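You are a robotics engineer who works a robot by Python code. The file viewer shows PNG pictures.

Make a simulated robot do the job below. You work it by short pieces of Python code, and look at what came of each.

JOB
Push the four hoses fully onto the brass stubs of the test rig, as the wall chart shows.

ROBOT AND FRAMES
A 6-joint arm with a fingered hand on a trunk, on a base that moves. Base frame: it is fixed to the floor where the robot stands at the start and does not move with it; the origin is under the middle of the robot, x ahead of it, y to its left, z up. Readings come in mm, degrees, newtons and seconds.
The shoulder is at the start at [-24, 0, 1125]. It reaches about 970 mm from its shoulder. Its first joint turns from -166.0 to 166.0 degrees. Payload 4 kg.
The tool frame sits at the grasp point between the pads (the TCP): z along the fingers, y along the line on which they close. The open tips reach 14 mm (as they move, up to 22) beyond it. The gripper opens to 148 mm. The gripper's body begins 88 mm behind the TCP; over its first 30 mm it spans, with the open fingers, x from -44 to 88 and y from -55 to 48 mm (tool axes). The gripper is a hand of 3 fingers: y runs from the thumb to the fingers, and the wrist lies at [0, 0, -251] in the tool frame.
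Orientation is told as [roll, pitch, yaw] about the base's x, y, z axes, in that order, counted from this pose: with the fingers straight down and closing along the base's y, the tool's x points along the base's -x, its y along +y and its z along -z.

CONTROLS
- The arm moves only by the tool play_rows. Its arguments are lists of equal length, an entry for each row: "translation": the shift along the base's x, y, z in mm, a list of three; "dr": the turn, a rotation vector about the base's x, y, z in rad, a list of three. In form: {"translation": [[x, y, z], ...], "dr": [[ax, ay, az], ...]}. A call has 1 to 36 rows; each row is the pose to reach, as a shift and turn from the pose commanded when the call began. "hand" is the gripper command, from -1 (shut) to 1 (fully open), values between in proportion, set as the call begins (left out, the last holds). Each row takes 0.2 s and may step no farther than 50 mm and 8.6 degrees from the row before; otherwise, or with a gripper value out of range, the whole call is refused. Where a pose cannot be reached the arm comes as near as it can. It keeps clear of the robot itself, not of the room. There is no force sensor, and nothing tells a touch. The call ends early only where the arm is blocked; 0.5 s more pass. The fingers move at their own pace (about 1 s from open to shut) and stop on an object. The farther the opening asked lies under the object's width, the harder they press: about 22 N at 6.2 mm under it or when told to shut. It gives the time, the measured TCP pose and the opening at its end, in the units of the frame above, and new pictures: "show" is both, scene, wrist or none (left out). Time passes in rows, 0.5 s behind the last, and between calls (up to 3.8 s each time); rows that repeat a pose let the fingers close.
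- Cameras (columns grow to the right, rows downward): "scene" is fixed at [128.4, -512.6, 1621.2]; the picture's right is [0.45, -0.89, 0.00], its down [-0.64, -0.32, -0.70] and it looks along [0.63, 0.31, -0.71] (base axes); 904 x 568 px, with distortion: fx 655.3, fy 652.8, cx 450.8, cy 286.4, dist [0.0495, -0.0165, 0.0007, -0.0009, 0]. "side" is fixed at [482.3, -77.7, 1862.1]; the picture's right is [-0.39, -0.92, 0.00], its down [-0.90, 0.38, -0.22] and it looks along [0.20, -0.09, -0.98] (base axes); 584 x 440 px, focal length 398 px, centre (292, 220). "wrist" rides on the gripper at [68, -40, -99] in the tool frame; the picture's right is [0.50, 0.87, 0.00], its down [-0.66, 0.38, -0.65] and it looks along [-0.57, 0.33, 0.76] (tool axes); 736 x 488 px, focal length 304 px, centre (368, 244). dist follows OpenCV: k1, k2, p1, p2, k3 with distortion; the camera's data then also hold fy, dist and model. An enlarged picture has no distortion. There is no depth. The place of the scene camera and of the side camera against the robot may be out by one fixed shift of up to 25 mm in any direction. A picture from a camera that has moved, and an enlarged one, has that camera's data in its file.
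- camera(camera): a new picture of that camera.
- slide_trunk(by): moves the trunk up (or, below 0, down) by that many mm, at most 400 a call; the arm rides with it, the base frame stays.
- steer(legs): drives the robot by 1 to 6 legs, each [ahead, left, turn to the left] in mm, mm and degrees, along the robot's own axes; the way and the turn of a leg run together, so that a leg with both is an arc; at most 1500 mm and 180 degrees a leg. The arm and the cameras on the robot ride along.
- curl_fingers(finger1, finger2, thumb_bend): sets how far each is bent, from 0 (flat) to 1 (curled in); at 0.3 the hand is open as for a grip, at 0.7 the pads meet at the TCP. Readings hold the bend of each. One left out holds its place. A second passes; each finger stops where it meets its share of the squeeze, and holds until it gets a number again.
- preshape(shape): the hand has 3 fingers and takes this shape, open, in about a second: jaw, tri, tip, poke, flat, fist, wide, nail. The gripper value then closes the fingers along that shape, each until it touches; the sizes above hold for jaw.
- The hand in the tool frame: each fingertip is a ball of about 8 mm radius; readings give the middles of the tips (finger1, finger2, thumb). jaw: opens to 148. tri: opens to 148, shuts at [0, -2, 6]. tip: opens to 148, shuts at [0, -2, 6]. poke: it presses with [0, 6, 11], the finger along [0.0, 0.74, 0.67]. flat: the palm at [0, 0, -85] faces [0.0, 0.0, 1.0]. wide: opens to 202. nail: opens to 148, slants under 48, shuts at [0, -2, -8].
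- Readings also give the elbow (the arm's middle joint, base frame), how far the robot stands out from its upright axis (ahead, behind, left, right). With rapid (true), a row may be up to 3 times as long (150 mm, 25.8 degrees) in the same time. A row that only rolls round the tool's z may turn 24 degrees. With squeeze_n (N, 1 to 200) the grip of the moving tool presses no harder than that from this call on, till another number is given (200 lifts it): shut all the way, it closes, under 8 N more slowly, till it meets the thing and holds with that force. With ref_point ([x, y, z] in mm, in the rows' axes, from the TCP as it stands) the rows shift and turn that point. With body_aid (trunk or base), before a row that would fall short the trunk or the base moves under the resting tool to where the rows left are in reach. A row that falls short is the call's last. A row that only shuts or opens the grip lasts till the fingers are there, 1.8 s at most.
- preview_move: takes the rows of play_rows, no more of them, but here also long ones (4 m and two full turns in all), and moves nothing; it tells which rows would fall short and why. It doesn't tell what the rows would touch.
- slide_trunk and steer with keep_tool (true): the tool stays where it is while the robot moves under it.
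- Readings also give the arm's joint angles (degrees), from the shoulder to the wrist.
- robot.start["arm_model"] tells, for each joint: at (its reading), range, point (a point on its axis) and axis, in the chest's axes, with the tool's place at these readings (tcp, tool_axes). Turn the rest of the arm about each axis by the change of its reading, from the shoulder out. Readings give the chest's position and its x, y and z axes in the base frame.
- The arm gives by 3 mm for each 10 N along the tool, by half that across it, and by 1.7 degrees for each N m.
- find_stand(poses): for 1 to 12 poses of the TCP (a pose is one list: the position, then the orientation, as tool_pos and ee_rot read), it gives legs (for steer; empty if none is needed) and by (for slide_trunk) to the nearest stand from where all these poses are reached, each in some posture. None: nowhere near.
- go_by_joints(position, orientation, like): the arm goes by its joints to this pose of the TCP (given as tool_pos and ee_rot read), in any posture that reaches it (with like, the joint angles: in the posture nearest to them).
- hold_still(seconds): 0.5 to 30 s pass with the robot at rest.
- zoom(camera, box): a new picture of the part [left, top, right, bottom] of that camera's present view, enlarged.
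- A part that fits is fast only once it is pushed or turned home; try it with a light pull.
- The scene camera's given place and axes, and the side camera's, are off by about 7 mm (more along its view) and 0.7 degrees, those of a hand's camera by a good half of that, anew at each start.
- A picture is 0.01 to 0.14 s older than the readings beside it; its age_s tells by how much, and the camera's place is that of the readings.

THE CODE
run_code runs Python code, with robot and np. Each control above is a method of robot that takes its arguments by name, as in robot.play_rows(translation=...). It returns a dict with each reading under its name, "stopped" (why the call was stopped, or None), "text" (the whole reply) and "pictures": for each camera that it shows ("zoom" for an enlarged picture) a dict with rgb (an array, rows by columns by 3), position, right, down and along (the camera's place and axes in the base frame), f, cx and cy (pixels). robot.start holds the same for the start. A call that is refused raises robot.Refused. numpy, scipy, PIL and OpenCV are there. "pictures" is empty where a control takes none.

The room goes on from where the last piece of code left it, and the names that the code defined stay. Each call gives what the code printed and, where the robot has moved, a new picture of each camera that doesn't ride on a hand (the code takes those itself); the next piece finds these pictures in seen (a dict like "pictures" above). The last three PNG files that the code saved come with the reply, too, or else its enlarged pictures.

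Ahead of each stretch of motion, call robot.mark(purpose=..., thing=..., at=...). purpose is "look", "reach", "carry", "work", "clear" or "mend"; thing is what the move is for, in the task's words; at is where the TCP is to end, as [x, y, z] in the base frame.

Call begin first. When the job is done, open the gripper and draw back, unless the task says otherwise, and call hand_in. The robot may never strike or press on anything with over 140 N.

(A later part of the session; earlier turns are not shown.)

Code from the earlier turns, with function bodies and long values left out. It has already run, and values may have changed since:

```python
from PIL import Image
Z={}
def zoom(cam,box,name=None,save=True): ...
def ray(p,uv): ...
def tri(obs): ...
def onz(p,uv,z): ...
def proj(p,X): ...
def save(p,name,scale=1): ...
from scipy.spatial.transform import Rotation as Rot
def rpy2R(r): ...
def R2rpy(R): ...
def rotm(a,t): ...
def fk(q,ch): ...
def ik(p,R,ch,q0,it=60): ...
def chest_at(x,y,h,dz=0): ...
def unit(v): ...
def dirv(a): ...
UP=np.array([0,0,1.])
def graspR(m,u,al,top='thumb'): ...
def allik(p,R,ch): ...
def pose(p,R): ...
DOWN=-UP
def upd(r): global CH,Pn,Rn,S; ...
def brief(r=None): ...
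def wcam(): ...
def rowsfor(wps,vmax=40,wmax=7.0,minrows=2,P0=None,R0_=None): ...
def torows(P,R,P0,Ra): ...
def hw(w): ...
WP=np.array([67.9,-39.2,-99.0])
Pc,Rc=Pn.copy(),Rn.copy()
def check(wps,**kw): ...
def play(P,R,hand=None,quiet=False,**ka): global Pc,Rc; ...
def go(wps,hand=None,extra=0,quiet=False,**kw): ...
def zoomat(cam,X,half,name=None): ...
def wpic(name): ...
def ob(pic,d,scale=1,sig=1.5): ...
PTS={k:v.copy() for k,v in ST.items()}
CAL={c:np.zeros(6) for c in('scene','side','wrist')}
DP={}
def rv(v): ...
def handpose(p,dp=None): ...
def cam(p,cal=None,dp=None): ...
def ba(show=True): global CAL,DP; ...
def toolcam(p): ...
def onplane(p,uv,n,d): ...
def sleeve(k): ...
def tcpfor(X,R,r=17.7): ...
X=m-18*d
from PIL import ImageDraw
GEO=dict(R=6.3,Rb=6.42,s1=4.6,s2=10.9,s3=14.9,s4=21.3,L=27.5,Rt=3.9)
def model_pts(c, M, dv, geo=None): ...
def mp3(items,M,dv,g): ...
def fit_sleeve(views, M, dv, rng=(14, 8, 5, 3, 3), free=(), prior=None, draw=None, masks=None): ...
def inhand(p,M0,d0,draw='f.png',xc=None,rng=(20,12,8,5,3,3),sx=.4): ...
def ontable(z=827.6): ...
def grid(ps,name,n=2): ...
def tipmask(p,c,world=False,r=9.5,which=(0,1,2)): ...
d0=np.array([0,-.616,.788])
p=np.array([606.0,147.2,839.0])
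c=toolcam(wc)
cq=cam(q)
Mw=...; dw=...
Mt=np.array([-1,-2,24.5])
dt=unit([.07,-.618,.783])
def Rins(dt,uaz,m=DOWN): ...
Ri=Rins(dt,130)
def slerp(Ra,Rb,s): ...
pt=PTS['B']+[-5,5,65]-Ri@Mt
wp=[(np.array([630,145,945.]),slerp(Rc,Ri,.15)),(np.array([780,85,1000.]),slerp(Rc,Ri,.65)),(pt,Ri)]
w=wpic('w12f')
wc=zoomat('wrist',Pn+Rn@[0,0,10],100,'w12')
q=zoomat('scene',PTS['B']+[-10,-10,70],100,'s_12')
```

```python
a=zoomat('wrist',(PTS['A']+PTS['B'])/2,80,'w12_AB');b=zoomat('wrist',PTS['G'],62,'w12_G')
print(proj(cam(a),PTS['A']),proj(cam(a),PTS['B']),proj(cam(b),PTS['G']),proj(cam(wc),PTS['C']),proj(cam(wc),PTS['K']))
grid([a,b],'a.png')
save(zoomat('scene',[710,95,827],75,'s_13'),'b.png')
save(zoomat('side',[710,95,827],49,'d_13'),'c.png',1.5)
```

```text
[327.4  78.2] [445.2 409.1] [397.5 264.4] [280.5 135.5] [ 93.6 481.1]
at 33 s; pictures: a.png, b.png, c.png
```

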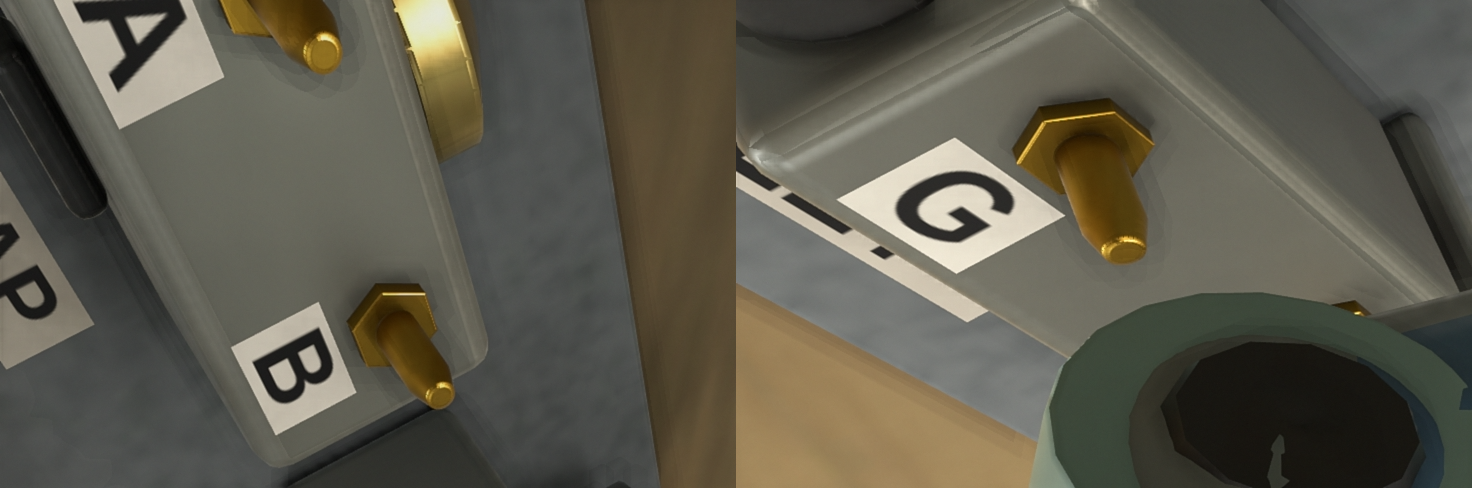

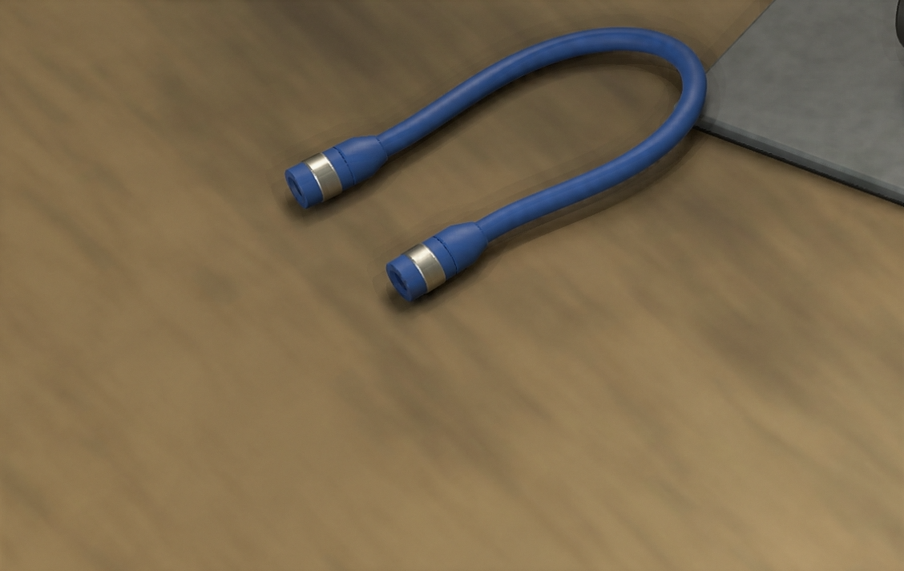

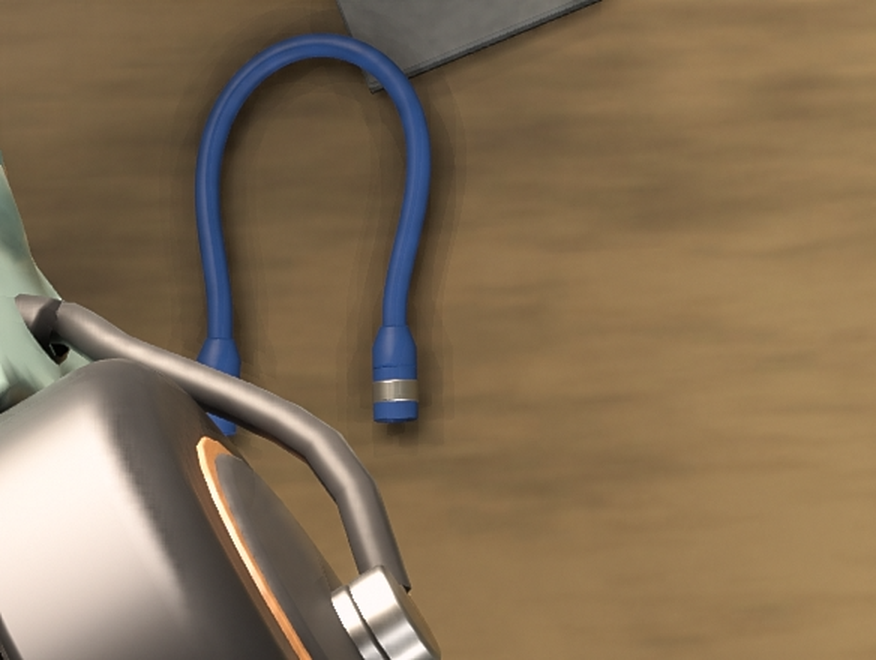

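```python
ob('w12_AB',dict(A=(322,52),B=(439,395)),1,1.2);ob('w12_G',dict(G=(1124-736,249)),1,1.2);ob('w12',dict(C=(277,128),K=(87,475)),1,1.2)
ob('s_12',dict(A=(394,346),B=(489,376),C=(647,427),D=(748,459),G=(391,513),H=(492,548)),1,1.2)
ba()
def findsl(pics,m_uv,t_uv,z=827.6,draw='f.png'):
    c=cam(Z[pics[0]]);m=onz(c,m_uv,z);t=onz(c,t_uv,z)
    M,dv=fit_sleeve([(Z[k],cam(Z[k])) for k in pics],m,unit(m-t),prior=ontable(z),rng=(20,12,8,5,3,3),draw=draw);print(M,np.degrees(np.arctan2(dv[1],dv[0])).round(1),dv[2].round(3));return M,dv
print()
Mb,db=findsl(['s_13'],(296,187),(381,149),draw='a.png')
Mb2,db2=findsl(['s_13','d_13'],(398,280),(483,233),draw='b.png')
```

```text
cost 25.40739267083018 {'scene': [-1.44, 3.29, -13.46, -0.01, 0.16, 0.6], 'side': [-4.07, 0.32, -19.96, -0.29, -0.11, -0.0], 'wrist': [-0.46, -2.9, 0.02, -0.06, 0.26, -0.1]}
{0: [0.46, -0.0, -0.05, -0.01, 0.0, -0.0], 2.5: [-0.48, 0.16, -0.19, -0.02, 0.06, -0.04], 5.6: [0.35, -0.05, -0.04, 0.02, -0.03, -0.03], 7.3: [-0.32, -0.09, -0.1, -0.02, 0.01, 0.03], 33.3: [0.01, -0.04, 0.49, -0.07, 0.01, 0.04]}
[]
A [927.1  49.9 881.3]; B [927.5   5.9 881.4]; C [928.2 -65.  881.2]; D [ 928.6 -109.1  881.3]; E [ 928.8 -179.7  881.4]; F [ 929.6 -223.9  881.3]; G [837.9  -3.7 881.4]; H [838.2 -47.5 881.3]; J [ 839.  -137.5  881.3]; K [ 839.  -181.4  881.1]; b1m [590.8 149.2 828. ]; b1t [619.6 151.4 826.7]; b2m [593.1 109.1 827.4]; b2t [620.2 109.5 827.6]; g1m [ 695.3 -429.1  827.2]; g1t [ 680.6 -452.1  827.3]; g2m [ 729.5 -449.9  827.8]; g2t [ 715.6 -473.6  826.7]; r1m [ 839.2 -418.4  828.3]; r1t [ 822.8 -439.4  826.3]; r2m [ 871.1 -445.9  828.3]; r2t [ 853.2 -466.2  826.5]; y1m [595.8 -59.8 827.2]; y1t [574.  -76.8 827.6]; y2m [620.5 -92.3 829.6]; y2t [ 600.  -109.1  825.9]; 
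fit inliers 75/80 {}
[699.9 155.5 827.6] 157.3 0.005
fit inliers 137/153 {}
[684.7 107.6 825.7] 161.3 -0.024
at 33 s; pictures: a.png, b.png
```

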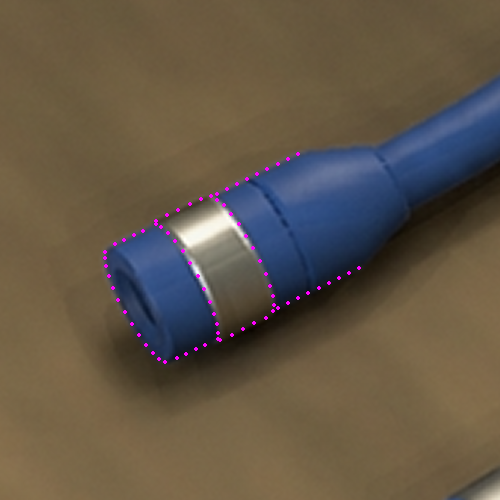

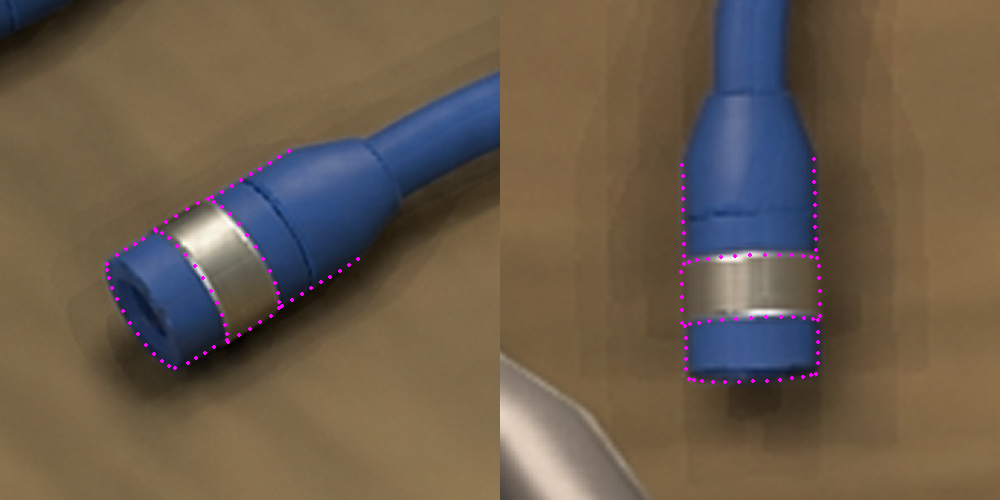

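```python
ZS=827.0
Mb,db=findsl(['s_13'],(296,187),(381,149),z=ZS);db[2]=0;db=unit(db)
Rg=graspR(db,UP,38)
def tcp_fork(M,d,R,s=17.5,h=0.): 
    X=M-s*d;X[2]=ZS+h
    return X-R@np.array([0,8.0,6.3])
pg=tcp_fork(Mb,db,Rg,s=18.5,h=0.8);print(pg)
wp=[(np.array([810,90,960.]),slerp(Rc,Rg,.55)),(pg+[6,-2,60],slerp(Rc,Rg,.95)),(pg+[0,0,16],Rg)]
check(wp,vmax=35,wmax=7)
robot.mark(purpose='mend',thing='blue hose',at=pg.tolist())
go(wp,vmax=35,wmax=7,hand=hw(17.5))
wa=zoomat('wrist',Pn+Rn@[0,8,18],100,'w14');q=zoomat('scene',Mb+[15,-10,15],55,'s_14')
grid([wa,q],'a.png')
```

```text
fit inliers 75/80 {}
[700.3 156.  827. ] 157.4 0.005
[717.4 148.8 838. ]
rows 16 min [-30.1  35.5  62.2 -55.8  43.6  20.4   0. ] max [-22.1  63.5  88.   18.1  95.4  93.7   0. ] end [-22.1  63.5  62.2  18.1  95.4  20.4   0. ] maxstep [ 0.9  4.   2.6 10.3  6.1 10.7  0. ]
t 36.8 stop None pos [714.5, 148.4, 854.3] rot [-51.8, -0.1, -112.7] w 17.0 bend [0.65, 0.65, 0.65] 
 tips [[13.5, 9.2, 5.9], [-14.4, 8.2, 5.5], [0.5, -16.5, 5.8]] q [-22.1, 63.0, 0.0, 63.2, 18.1, 94.7, 20.5] base [276.1, 26.4, -19.0]
 meas-cmd [-2.9 -0.4  0.3] [-0.2 -0.1 -0.1] fk-cmd [-2.1  0.4 -0.2]
at 37 s; pictures: scene, side, f.png, a.png
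```

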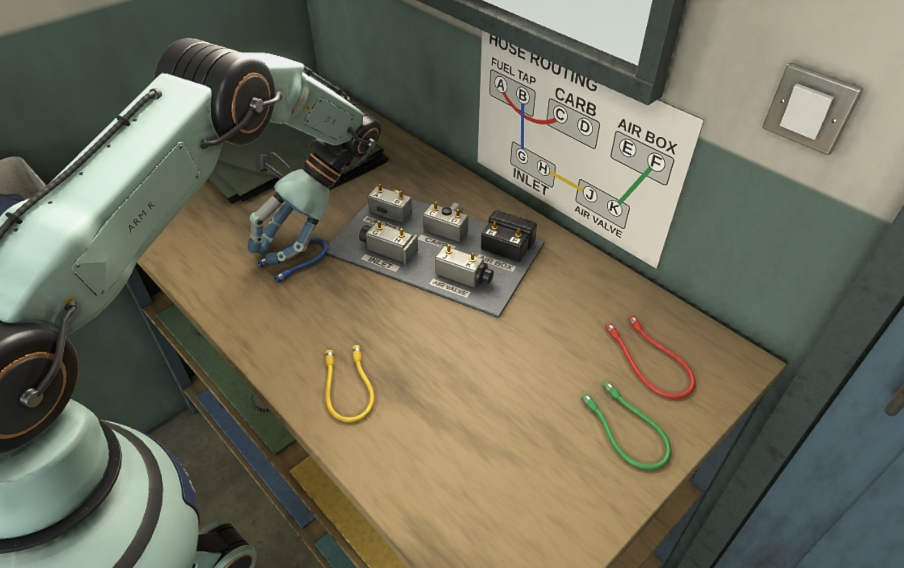

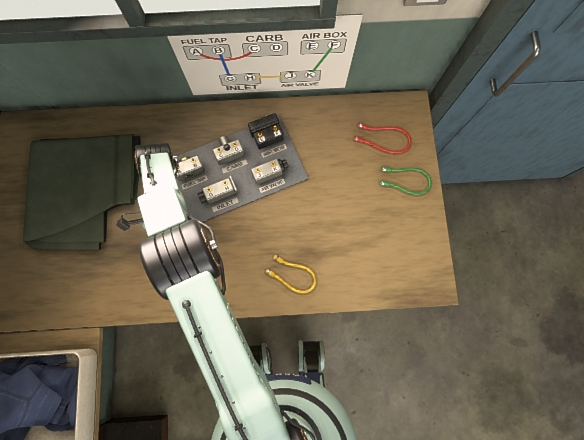

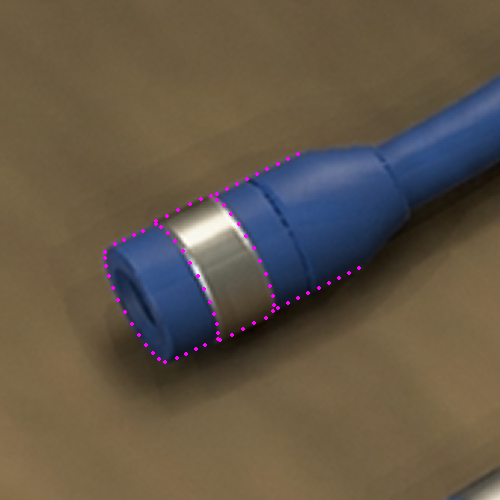

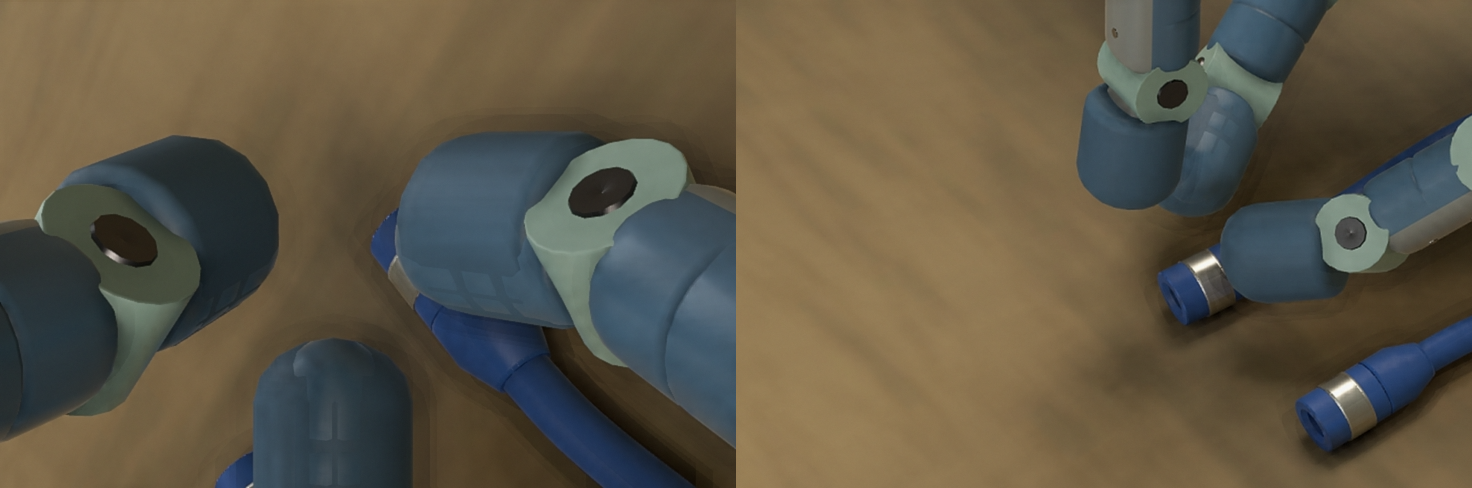

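```python
def best_pose():
    pf=fk(np.array(S['joint angles']),CH)[0]
    return (Pn+pf)/2
def rel_table(wa,M0,d0w,zs=None,draw='f.png'):
    c=toolcam(wa);P=(best_pose()*2+Pc)/3;zs=ZS if zs is None else zs
    pr=lambda M,d:[((P+Rn@M)[2]-zs)/.15,(Rn@d)[2]/.02]
    M,d=fit_sleeve([(wa,c)],Rn.T@(M0-best_pose()),Rn.T@d0w,prior=pr,masks=[tipmask(wa,c)],rng=(20,12,8,5,3,3),draw=draw)
    return M,d
M_,d_=rel_table(wa,Mb,db);print(M_,d_.round(3).tolist(),'world by cmd',Pc+Rn@M_,'by meas',best_pose()+Rn@M_,np.degrees(np.arctan2(*(Rn@d_)[[1,0]])))
print(Rn.T@(wa['position']-Pn),wa['position']-Rn@WP-Pc)
```

```text
fit inliers 47/50 {}
[-0.3 12.2 28.2] [-0.024, -0.573, 0.819] world by cmd [703.8 154.1 826.9] by meas [701.3 154.1 827. ] 158.67246326225475
[ 69.8 -39.  -98.5] [-2.4  1.4 -0.2]
at 37 s; pictures: f.png
```

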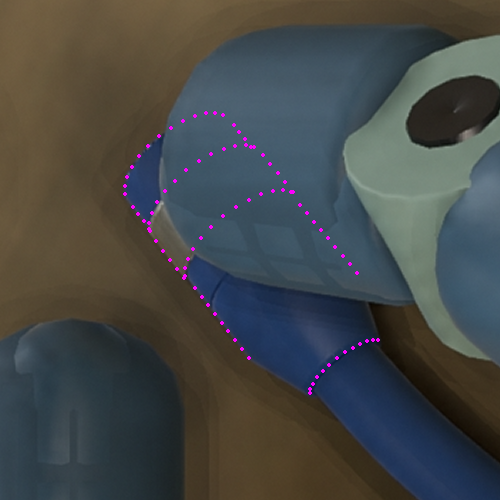

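```python
def inh(name,M0=None,d0_=None,draw='f.png',dx=0):
    wa=zoomat('wrist',Pn+Rn@[0,0,10],100,name);c=toolcam(wa);tips=wa['tips'];pm=(tips[0]+tips[1])/2
    def pr(M,d):
        Q=M+((pm-M)@d)*d;return [(Q[0]-pm[0]-dx)/.15]
    d0_=d0 if d0_ is None else d0_;M0=pm+17*d0_+[0,1,1] if M0 is None else M0
    M,d=fit_sleeve([(wa,c)],M0,d0_,prior=pr,masks=[tipmask(wa,c,which=(0,2))],rng=(25,20,12,8,5,3,3),draw=draw)
    sp=(M-pm)@d;Q=M-sp*d;n=unit(np.cross(d,[1,0,0]))
    print('mouth',M,'alpha %.1f side %.1f s %.1f e %.1f half %.1f'%(np.degrees(np.arctan2(-d[1],d[2])),np.degrees(np.arcsin(d[0])),sp,(Q-pm)@n,np.linalg.norm(tips[0]-tips[1])/2))
    return M,d
p=pg-1.5*db
go([(p,Rc)],vmax=6)
M1,d1=inh('w15a')
upd(robot.curl_fingers(finger1=0.678,finger2=0.678));brief()
M1,d1=inh('w15b',M1,d1,draw='b.png')
grid([Z['w15a'],Z['w15b']],'a.png')
```

```text
t 38.0 stop None pos [719.2, 148.8, 838.9] rot [-51.8, -0.2, -113.0] w 16.9 bend [0.66, 0.66, 0.65] 
 tips [[14.3, 7.8, 6.4], [-13.4, 6.4, 6.5], [0.5, -16.5, 5.8]] q [-22.0, 65.4, 0.0, 60.8, 18.0, 94.7, 20.4] base [276.1, 26.4, -19.0]
 meas-cmd [0.4 0.5 0.9] [-0.3 -0.1 -0.4] fk-cmd [0.  0.6 0.4]
fit inliers 63/72 {}
mouth [-1.2 -2.2 21.8] alpha 36.8 side -0.6 s 17.8 e 1.8 half 13.9
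t 39.0 stop None pos [718.8, 148.9, 838.4] rot [-51.8, -0.2, -113.0] w 10.8 bend [0.67, 0.67, 0.65] 
 tips [[12.2, 7.4, 7.0], [-11.2, 5.9, 6.2], [0.5, -16.5, 5.8]] q [-22.0, 65.4, 0.0, 60.9, 18.0, 94.6, 20.4] base [276.1, 26.4, -19.0]
fit inliers 57/67 {}
mouth [-0.2 -3.3 21.7] alpha 36.6 side -1.2 s 18.0 e 1.0 half 11.7
at 39 s; pictures: scene, side, f.png, b.png, a.png
```

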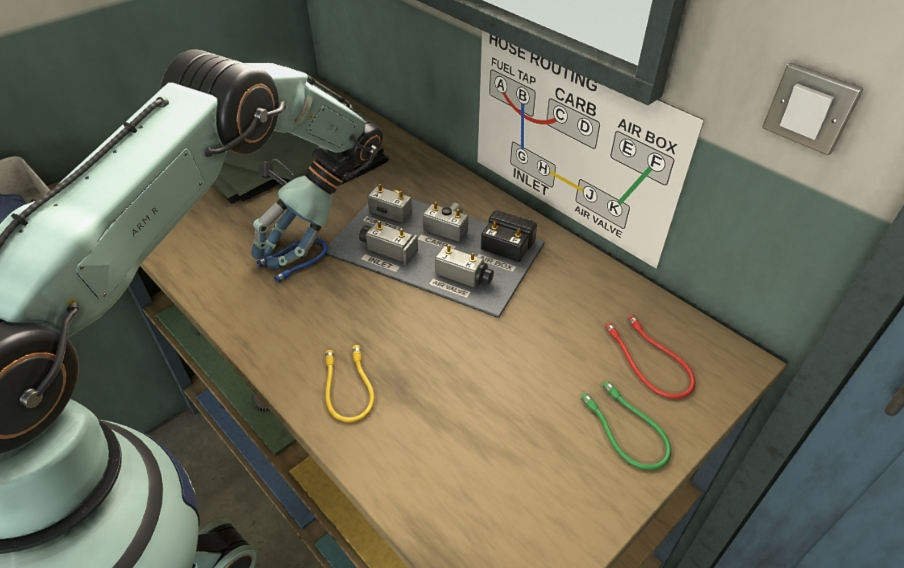

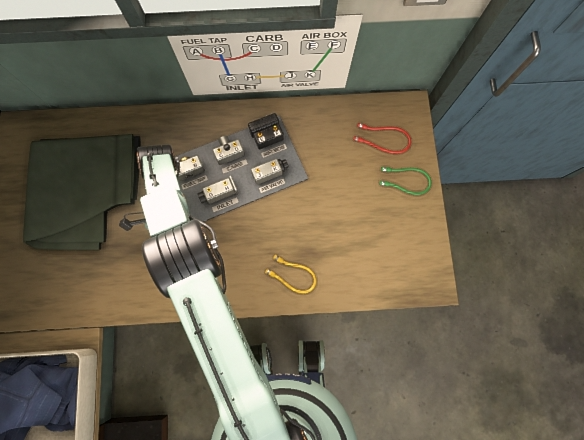

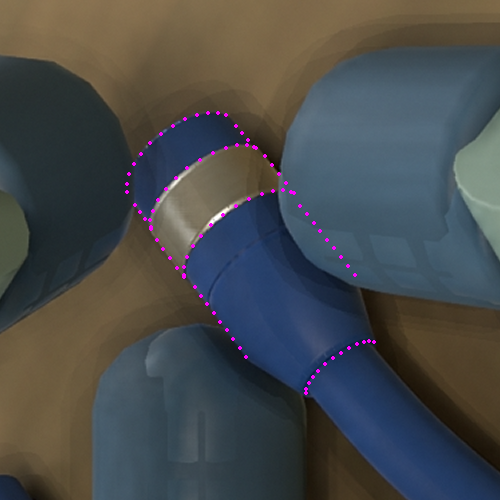

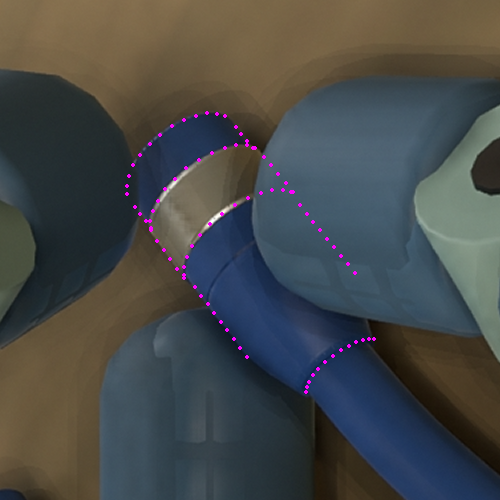

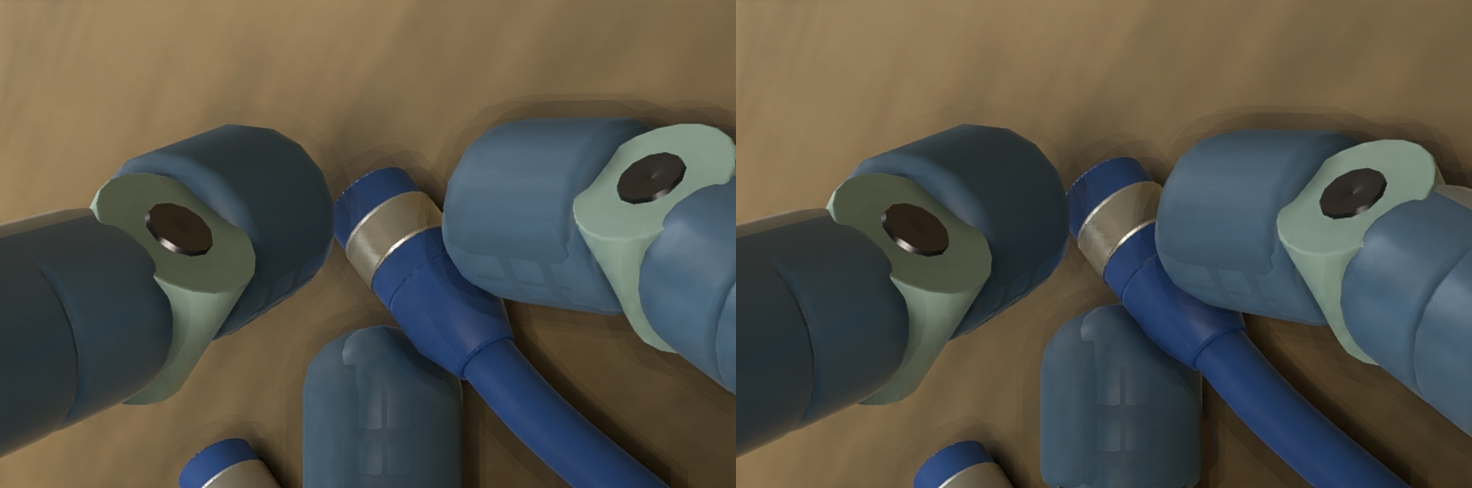

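```python
p=Pc+[0,0,-1.3]
play([p],[Rc],quiet=True)
upd(robot.curl_fingers(finger1=0.69,finger2=0.69));brief()
M1,d1=inh('w16a',M1,d1)
robot.mark(purpose='carry',thing='blue hose',at=[919,17,889])
play([p+[0,0,h] for h in(1,2.5,5,10,17,25)],[Rc]*6)
M1,d1=inh('w16b',M1,d1,draw='b.png')
grid([Z['w16a'],Z['w16b']],'a.png')
```

```text
t 40.7 stop None pos [717.6, 149.8, 836.2] rot [-51.8, -0.2, -113.0] w 9.5 bend [0.67, 0.67, 0.65] 
 tips [[11.8, 4.9, 7.1], [-12.3, 5.5, 7.4], [0.5, -16.5, 5.8]] q [-22.0, 65.5, 0.0, 60.8, 18.0, 94.6, 20.3] base [276.1, 26.4, -19.0]
fit inliers 52/60 {}
mouth [-0.8 -5.  22.8] alpha 38.2 side -1.6 s 18.5 e 1.6 half 12.1
t 42.4 stop None pos [718.5, 148.6, 862.0] rot [-51.8, -0.2, -113.0] w 7.9 bend [0.67, 0.68, 0.65] 
 tips [[12.2, 2.9, 6.9], [-11.4, 3.3, 6.7], [0.5, -16.5, 5.8]] q [-22.0, 62.5, 0.0, 62.6, 18.1, 95.7, 20.8] base [276.1, 26.4, -19.0]
 meas-cmd [-0.3  0.3  0.3] [-0.3 -0.1 -0.4] fk-cmd [-0.1 -0.3  0.3]
fit inliers 44/51 {}
mouth [-0.3 -6.8 22.8] alpha 39.7 side -1.8 s 18.7 e 2.6 half 11.8
at 42 s; pictures: scene, side, f.png, b.png, a.png
```

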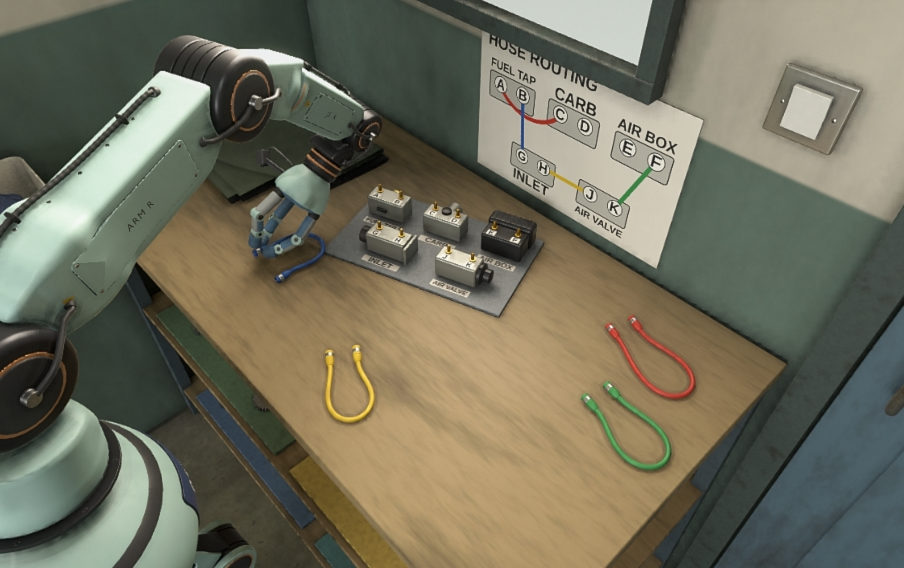

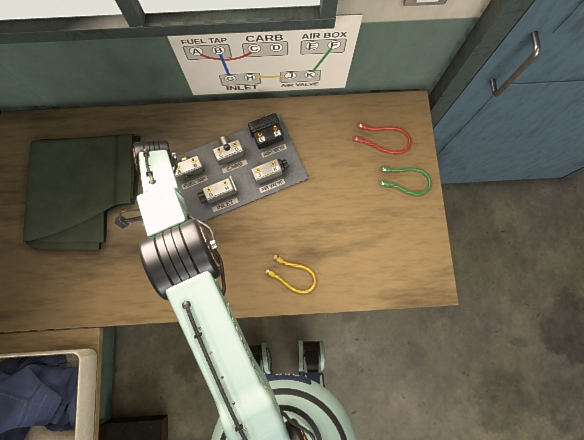

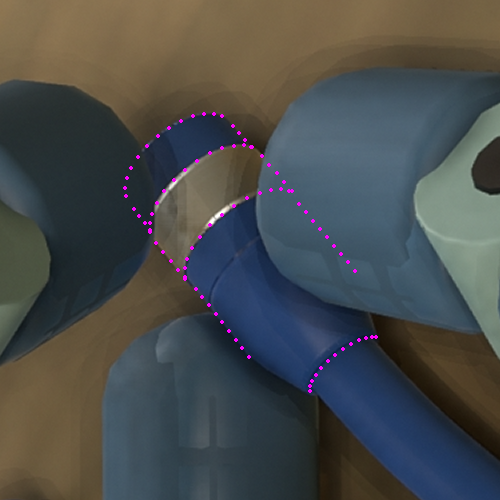

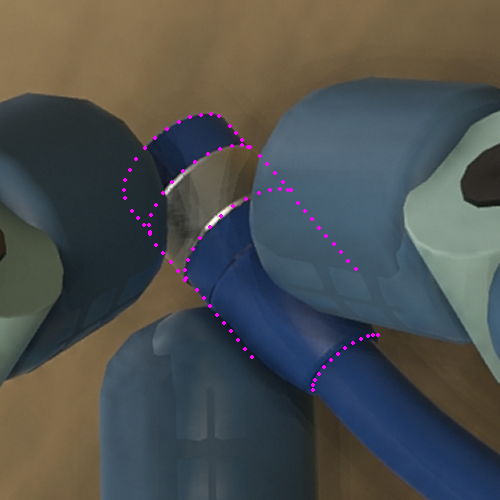

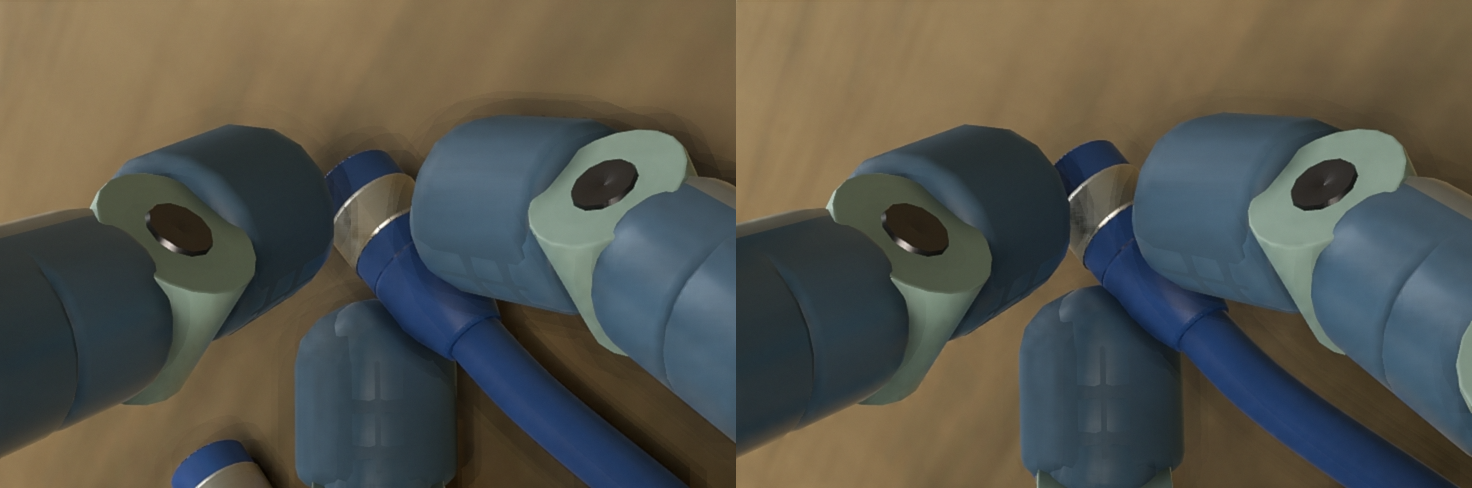

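```python
Mt,dt=M1,d1
Ri=Rins(dt,130)
pt=PTS['B']+[-3,3,40]-Ri@Mt
wp=[(np.array([735,140,945.]),slerp(Rc,Ri,.25)),(np.array([830,75,980.]),slerp(Rc,Ri,.75)),(pt,Ri)]
check(wp,vmax=30,wmax=6.5)
go(wp,vmax=30,wmax=6.5)
M1,d1=inh('w17',M1,d1,draw='b.png')
w=wpic('w17f');save(w,'w.png',1.5)
q=zoomat('scene',PTS['B']+[-10,-10,60],100,'s_17');save(q,'a.png')
```

```text
rows 16 min [-31.   29.   64.9 -64.3  42.2  21.5   0. ] max [-22.3  60.   93.3  17.6  93.9 111.8   0. ] end [-29.9  40.2  88.4 -64.3  42.4 111.8   0. ] maxstep [ 1.   6.6  5.3 10.9  5.4 10.9  0. ]
t 46.3 stop None pos [919.8, 16.1, 946.0] rot [39.5, 2.0, -141.9] w 7.8 bend [0.68, 0.68, 0.65] 
 tips [[11.5, 2.4, 7.2], [-11.4, 3.3, 6.7], [0.5, -16.5, 5.8]] q [-29.6, 39.9, 0.0, 88.3, -63.8, 42.0, 110.9] base [276.1, 26.4, -19.0]
 meas-cmd [ 1.4 -0.   2.7] [0.3 0.  0.3] fk-cmd [ 1.1 -1.5  2.5]
fit inliers 47/51 {}
mouth [-1.2 -6.3 25.1] alpha 41.6 side 1.4 s 19.6 e 5.2 half 11.5
at 47 s; pictures: scene, side, b.png, w.png, a.png
```

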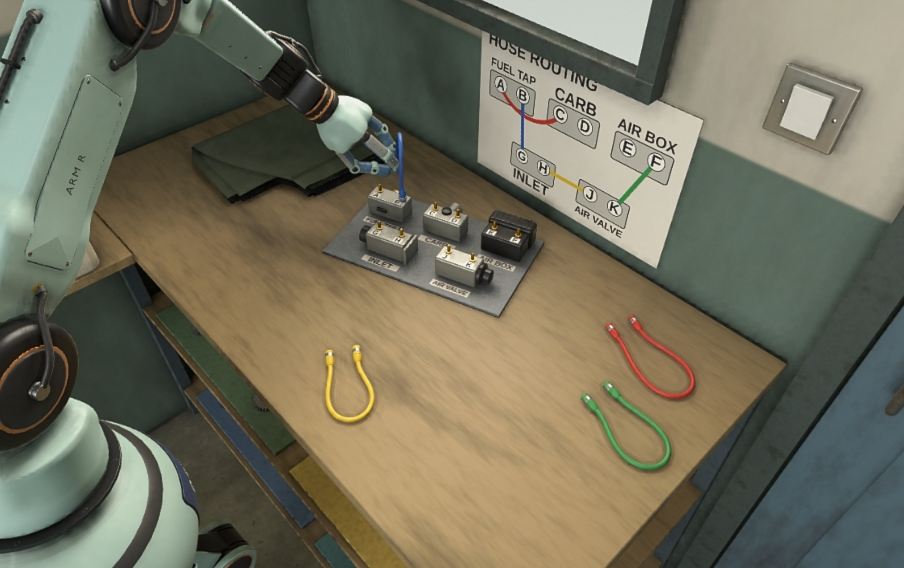

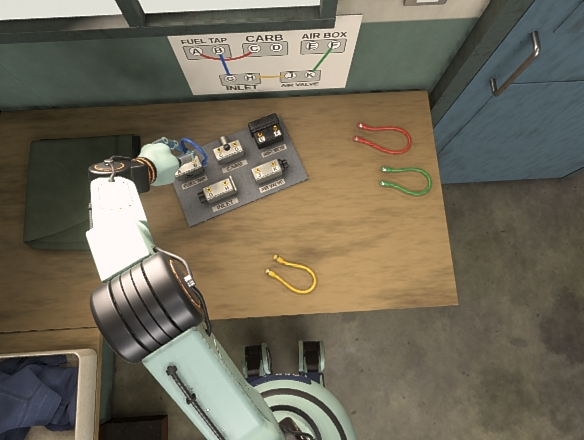

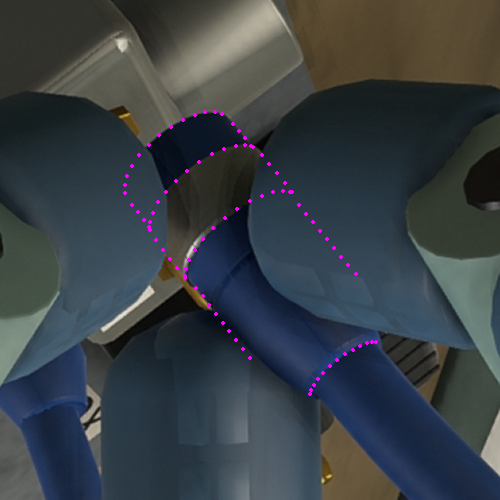

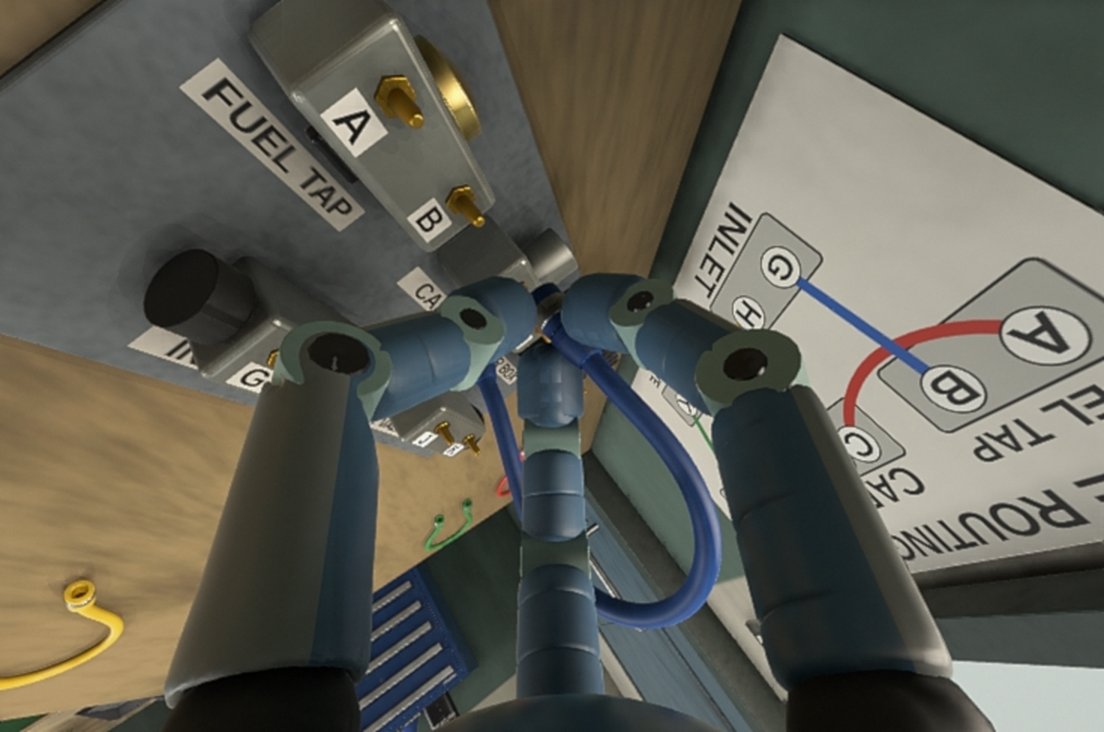

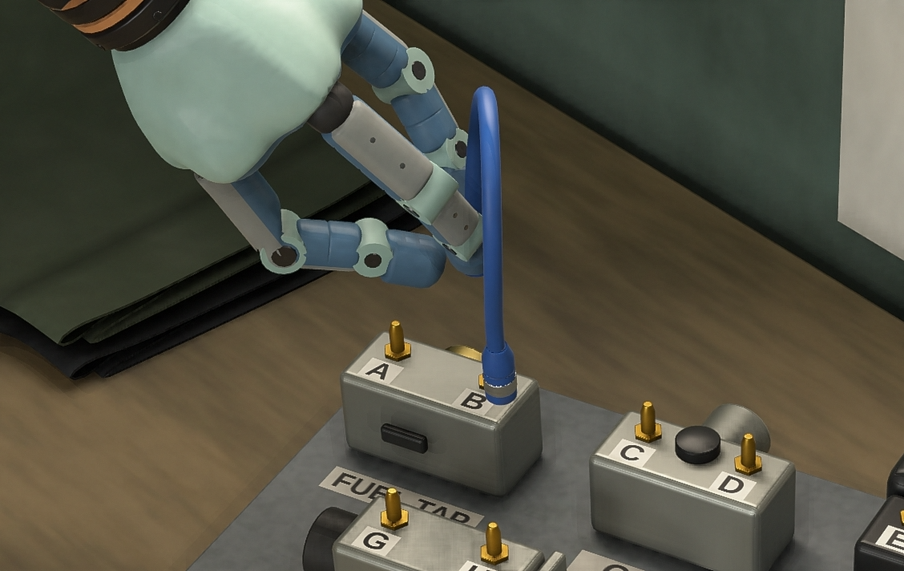

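```python
def bright(p,g=0.6):
    q=dict(p);q['rgb']=(255*(np.array(p['rgb'])/255.)**g).astype(np.uint8);return q
grid([bright(Z['w16b']),bright(Z['w17'])],'a.png')
a=zoomat('wrist',PTS['B'],62,'w17_B');b=zoomat('wrist',PTS['A'],62,'w17_A');grid([a,b],'b.png')
print(proj(cam(a),PTS['B']),proj(cam(b),PTS['A']))
c=zoomat('scene',Pn+Rn@M1,50,'s_17b');e=zoomat('side',Pn+Rn@M1+[-10,-10,20],49,'d_17');
print(proj(cam(c),Pn+Rn@M1),proj(cam(e),Pn+Rn@M1))
grid([c,e],'c.png')
```

```text
[397. 265.] [409.  271.8]
[525.8 213.8] [252.5 210.1]
at 47 s; pictures: a.png, b.png, c.png
```

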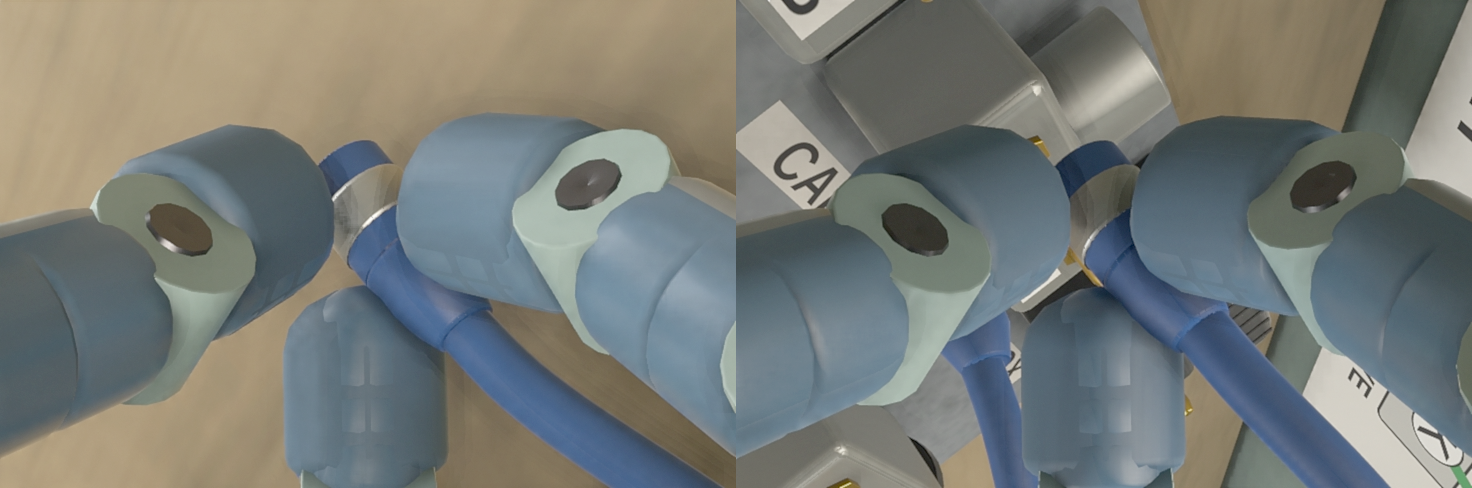

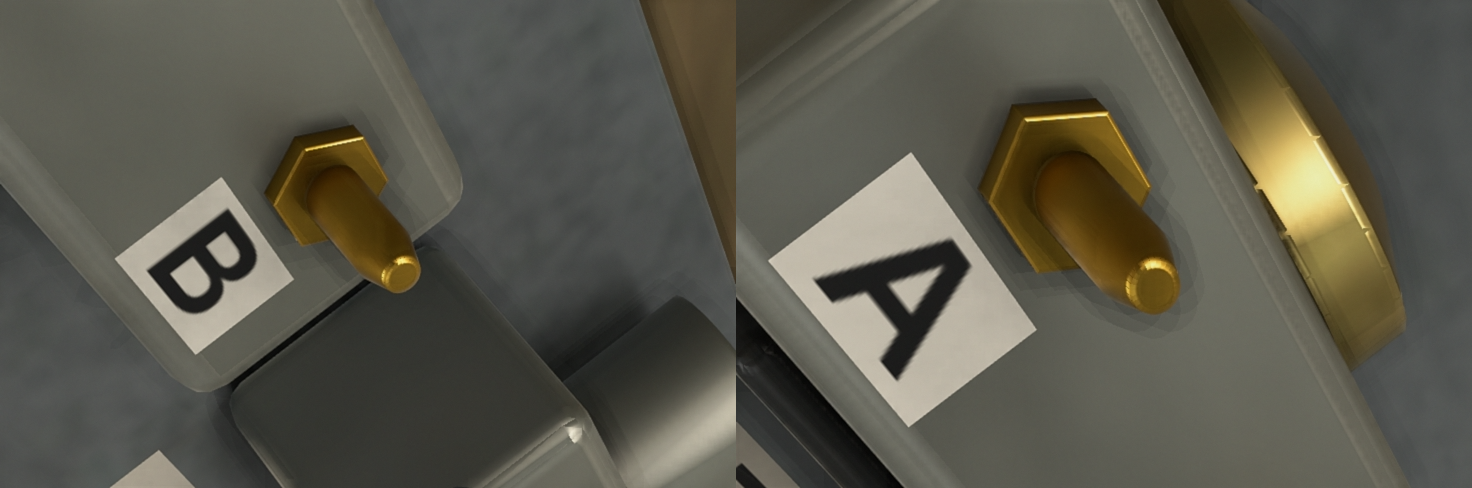

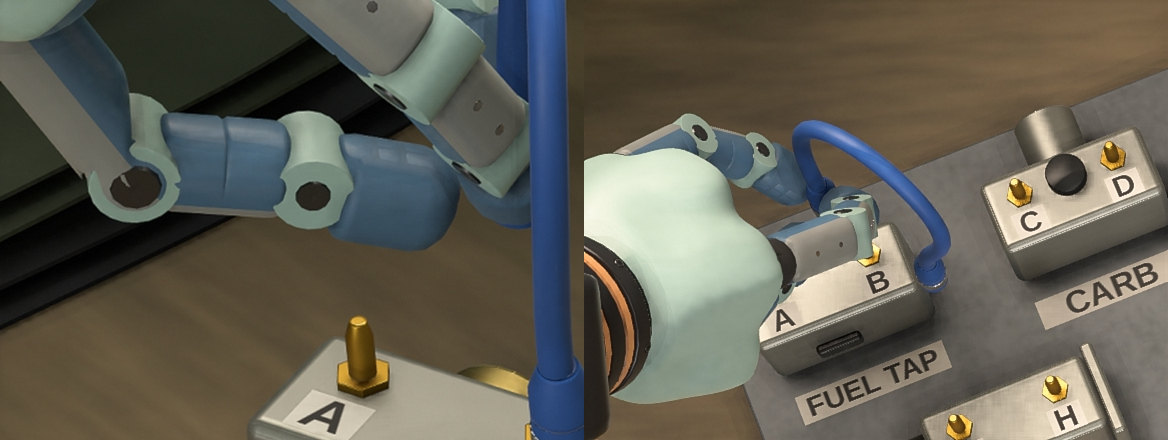

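```python
ob('w17_B',dict(B=(401,274)),1,1.0);ob('w17_A',dict(A=(1152-736,286)),1,1.0)
ba(False);print({k:np.round(v,2).tolist() for k,v in CAL.items()},DP[46.3] if 46.3 in DP else DP,PTS['A'],PTS['B'])
for nm in('w6_b','w8_a','w10_a','w15a','w15b','w16a','w16b','w17'):
    wa=Z[nm];c=toolcam(wa);tips=wa['tips'];pm=(tips[0]+tips[1])/2
    Mi={'w6_b':[-.7,-2.8,23.9],'w8_a':[0,0,19.5],'w10_a':[0,-1,21],'w15a':[-1.2,-2.2,21.8],'w15b':[-.2,-3.3,21.7],'w16a':[-.8,-5,22.8]}.get(nm,[-.3,-6.8,22.8])
    M,d=fit_sleeve([(bright(wa),c)],Mi,d0,masks=[tipmask(wa,c,which=(0,2))],rng=(20,12,8,5,3,3),prior=lambda M,d:[(d[0]+.015)/.005])
    Q=M+((pm-M)@d)*d;print(nm,M,d.round(3).tolist(),'Q',Q,'pm',pm)
```

```text
{'scene': [-1.51, 3.33, -13.51, -0.0, 0.16, 0.59], 'side': [-3.95, 0.33, -20.01, -0.3, -0.1, -0.02], 'wrist': [-0.5, -3.04, -0.04, -0.07, 0.26, -0.08]} [ 0.1  0.4 -0.2  0.  -0.   0. ] [927.   49.7 881.5] [927.3   5.7 881.6]
fit inliers 66/74 {}
w6_b [-1.2 -2.7 25. ] [0.014, -0.612, 0.791] Q [-1.5  9.2  9.6] pm [-0.2  7.   7.9]
fit inliers 83/90 {}
w8_a [-0.2 -0.4 19.6] [0.006, -0.611, 0.792] Q [-0.3  9.5  6.7] pm [0.1 8.2 5.7]
fit inliers 69/74 {}
w10_a [-1.2 -0.1 21.5] [-0.017, -0.624, 0.781] Q [-0.9 10.4  8.3] pm [-0.2  7.9  6.3]
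fit inliers 65/72 {}
w15a [-1.2 -2.3 21.6] [-0.013, -0.596, 0.803] Q [-1.   8.3  7.3] pm [0.5 7.1 6.5]
fit inliers 63/69 {}
w15b [-0.6 -3.4 22.2] [-0.014, -0.607, 0.795] Q [-0.3  7.8  7.5] pm [0.5 6.7 6.6]
fit inliers 58/61 {}
w16a [-1.  -5.  23.3] [-0.015, -0.625, 0.781] Q [-0.8  6.8  8.5] pm [-0.2  5.2  7.2]
fit inliers 49/56 {}
w16b [-1.  -6.8 24. ] [-0.015, -0.66, 0.751] Q [-0.7  6.1  9.4] pm [0.4 3.1 6.8]
fit inliers 48/51 {}
w17 [-1.3 -6.3 25.2] [0.026, -0.665, 0.746] Q [-1.8  6.8 10.5] pm [0.  2.8 7. ]
at 47 s; pictures: none, as the robot has not moved
```

```python
Mt=np.array([-.7,-6.6,23.6]);dt=unit([-.008,-.65,.76])
Pt,Rt_=handpose(Z['w17_B'])
print('true-cmd',Pt-Pc,'dir',(Rt_@dt).round(3).tolist(),'mouth-B',Pt+Rt_@Mt-PTS['B'])
Ri=Rins(dt,130)
pt=PTS['B']+[0,0,6.5]-Ri@Mt-np.array([0.5,-0.3,0.3])
go([(pt+[0,0,10],Ri),(pt,Ri)],vmax=10,extra=1)
a=zoomat('wrist',Pn+Rn@(Mt+5*dt),62,'w18');
def overlay(p,c,pts,name,scale=1.5,g=.65):
    im=Image.fromarray(bright(p,g)['rgb']);im=im.resize((int(im.width*scale),int(im.height*scale)),Image.LANCZOS);dr=ImageDraw.Draw(im)
    for X,col in pts:
        for u in np.atleast_2d(proj(c,X))*scale: dr.ellipse([u[0]-1.5,u[1]-1.5,u[0]+1.5,u[1]+1.5],fill=col)
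    im.save(name)
c=toolcam(a)
overlay(a,c,[(mp3(model_pts(c,Mt,dt),Mt,dt,GEO)[0],'magenta'),(Mt+np.outer(np.arange(0,24,2.),dt),'red'),(Rn.T@(PTS['B']-best_pose()),'cyan')],'a.png')
print(proj(c,Mt+6.5*dt)*1.5)
save(zoomat('scene',PTS['B']+[0,0,10],50,'s_18'),'b.png')
```

```text
true-cmd [1.4 0.4 2.5] dir [0.01, 0.031, -0.999] mouth-B [-1.2  3.  41.8]
t 48.6 stop None pos [921.6, 14.3, 910.5] rot [40.5, 0.3, -140.5] w 7.8 bend [0.68, 0.68, 0.65] 
 tips [[11.5, 2.4, 7.2], [-11.4, 3.3, 6.7], [0.5, -16.5, 5.8]] q [-29.6, 43.9, 0.0, 87.9, -68.8, 41.2, 114.7] base [276.1, 26.4, -19.0]
 meas-cmd [ 1.  -0.   0.5] [-0.1  0.1  0. ] fk-cmd [ 1.  -0.5  0.6]
[583.4 376.7]
at 49 s; pictures: scene, side, a.png, b.png
```

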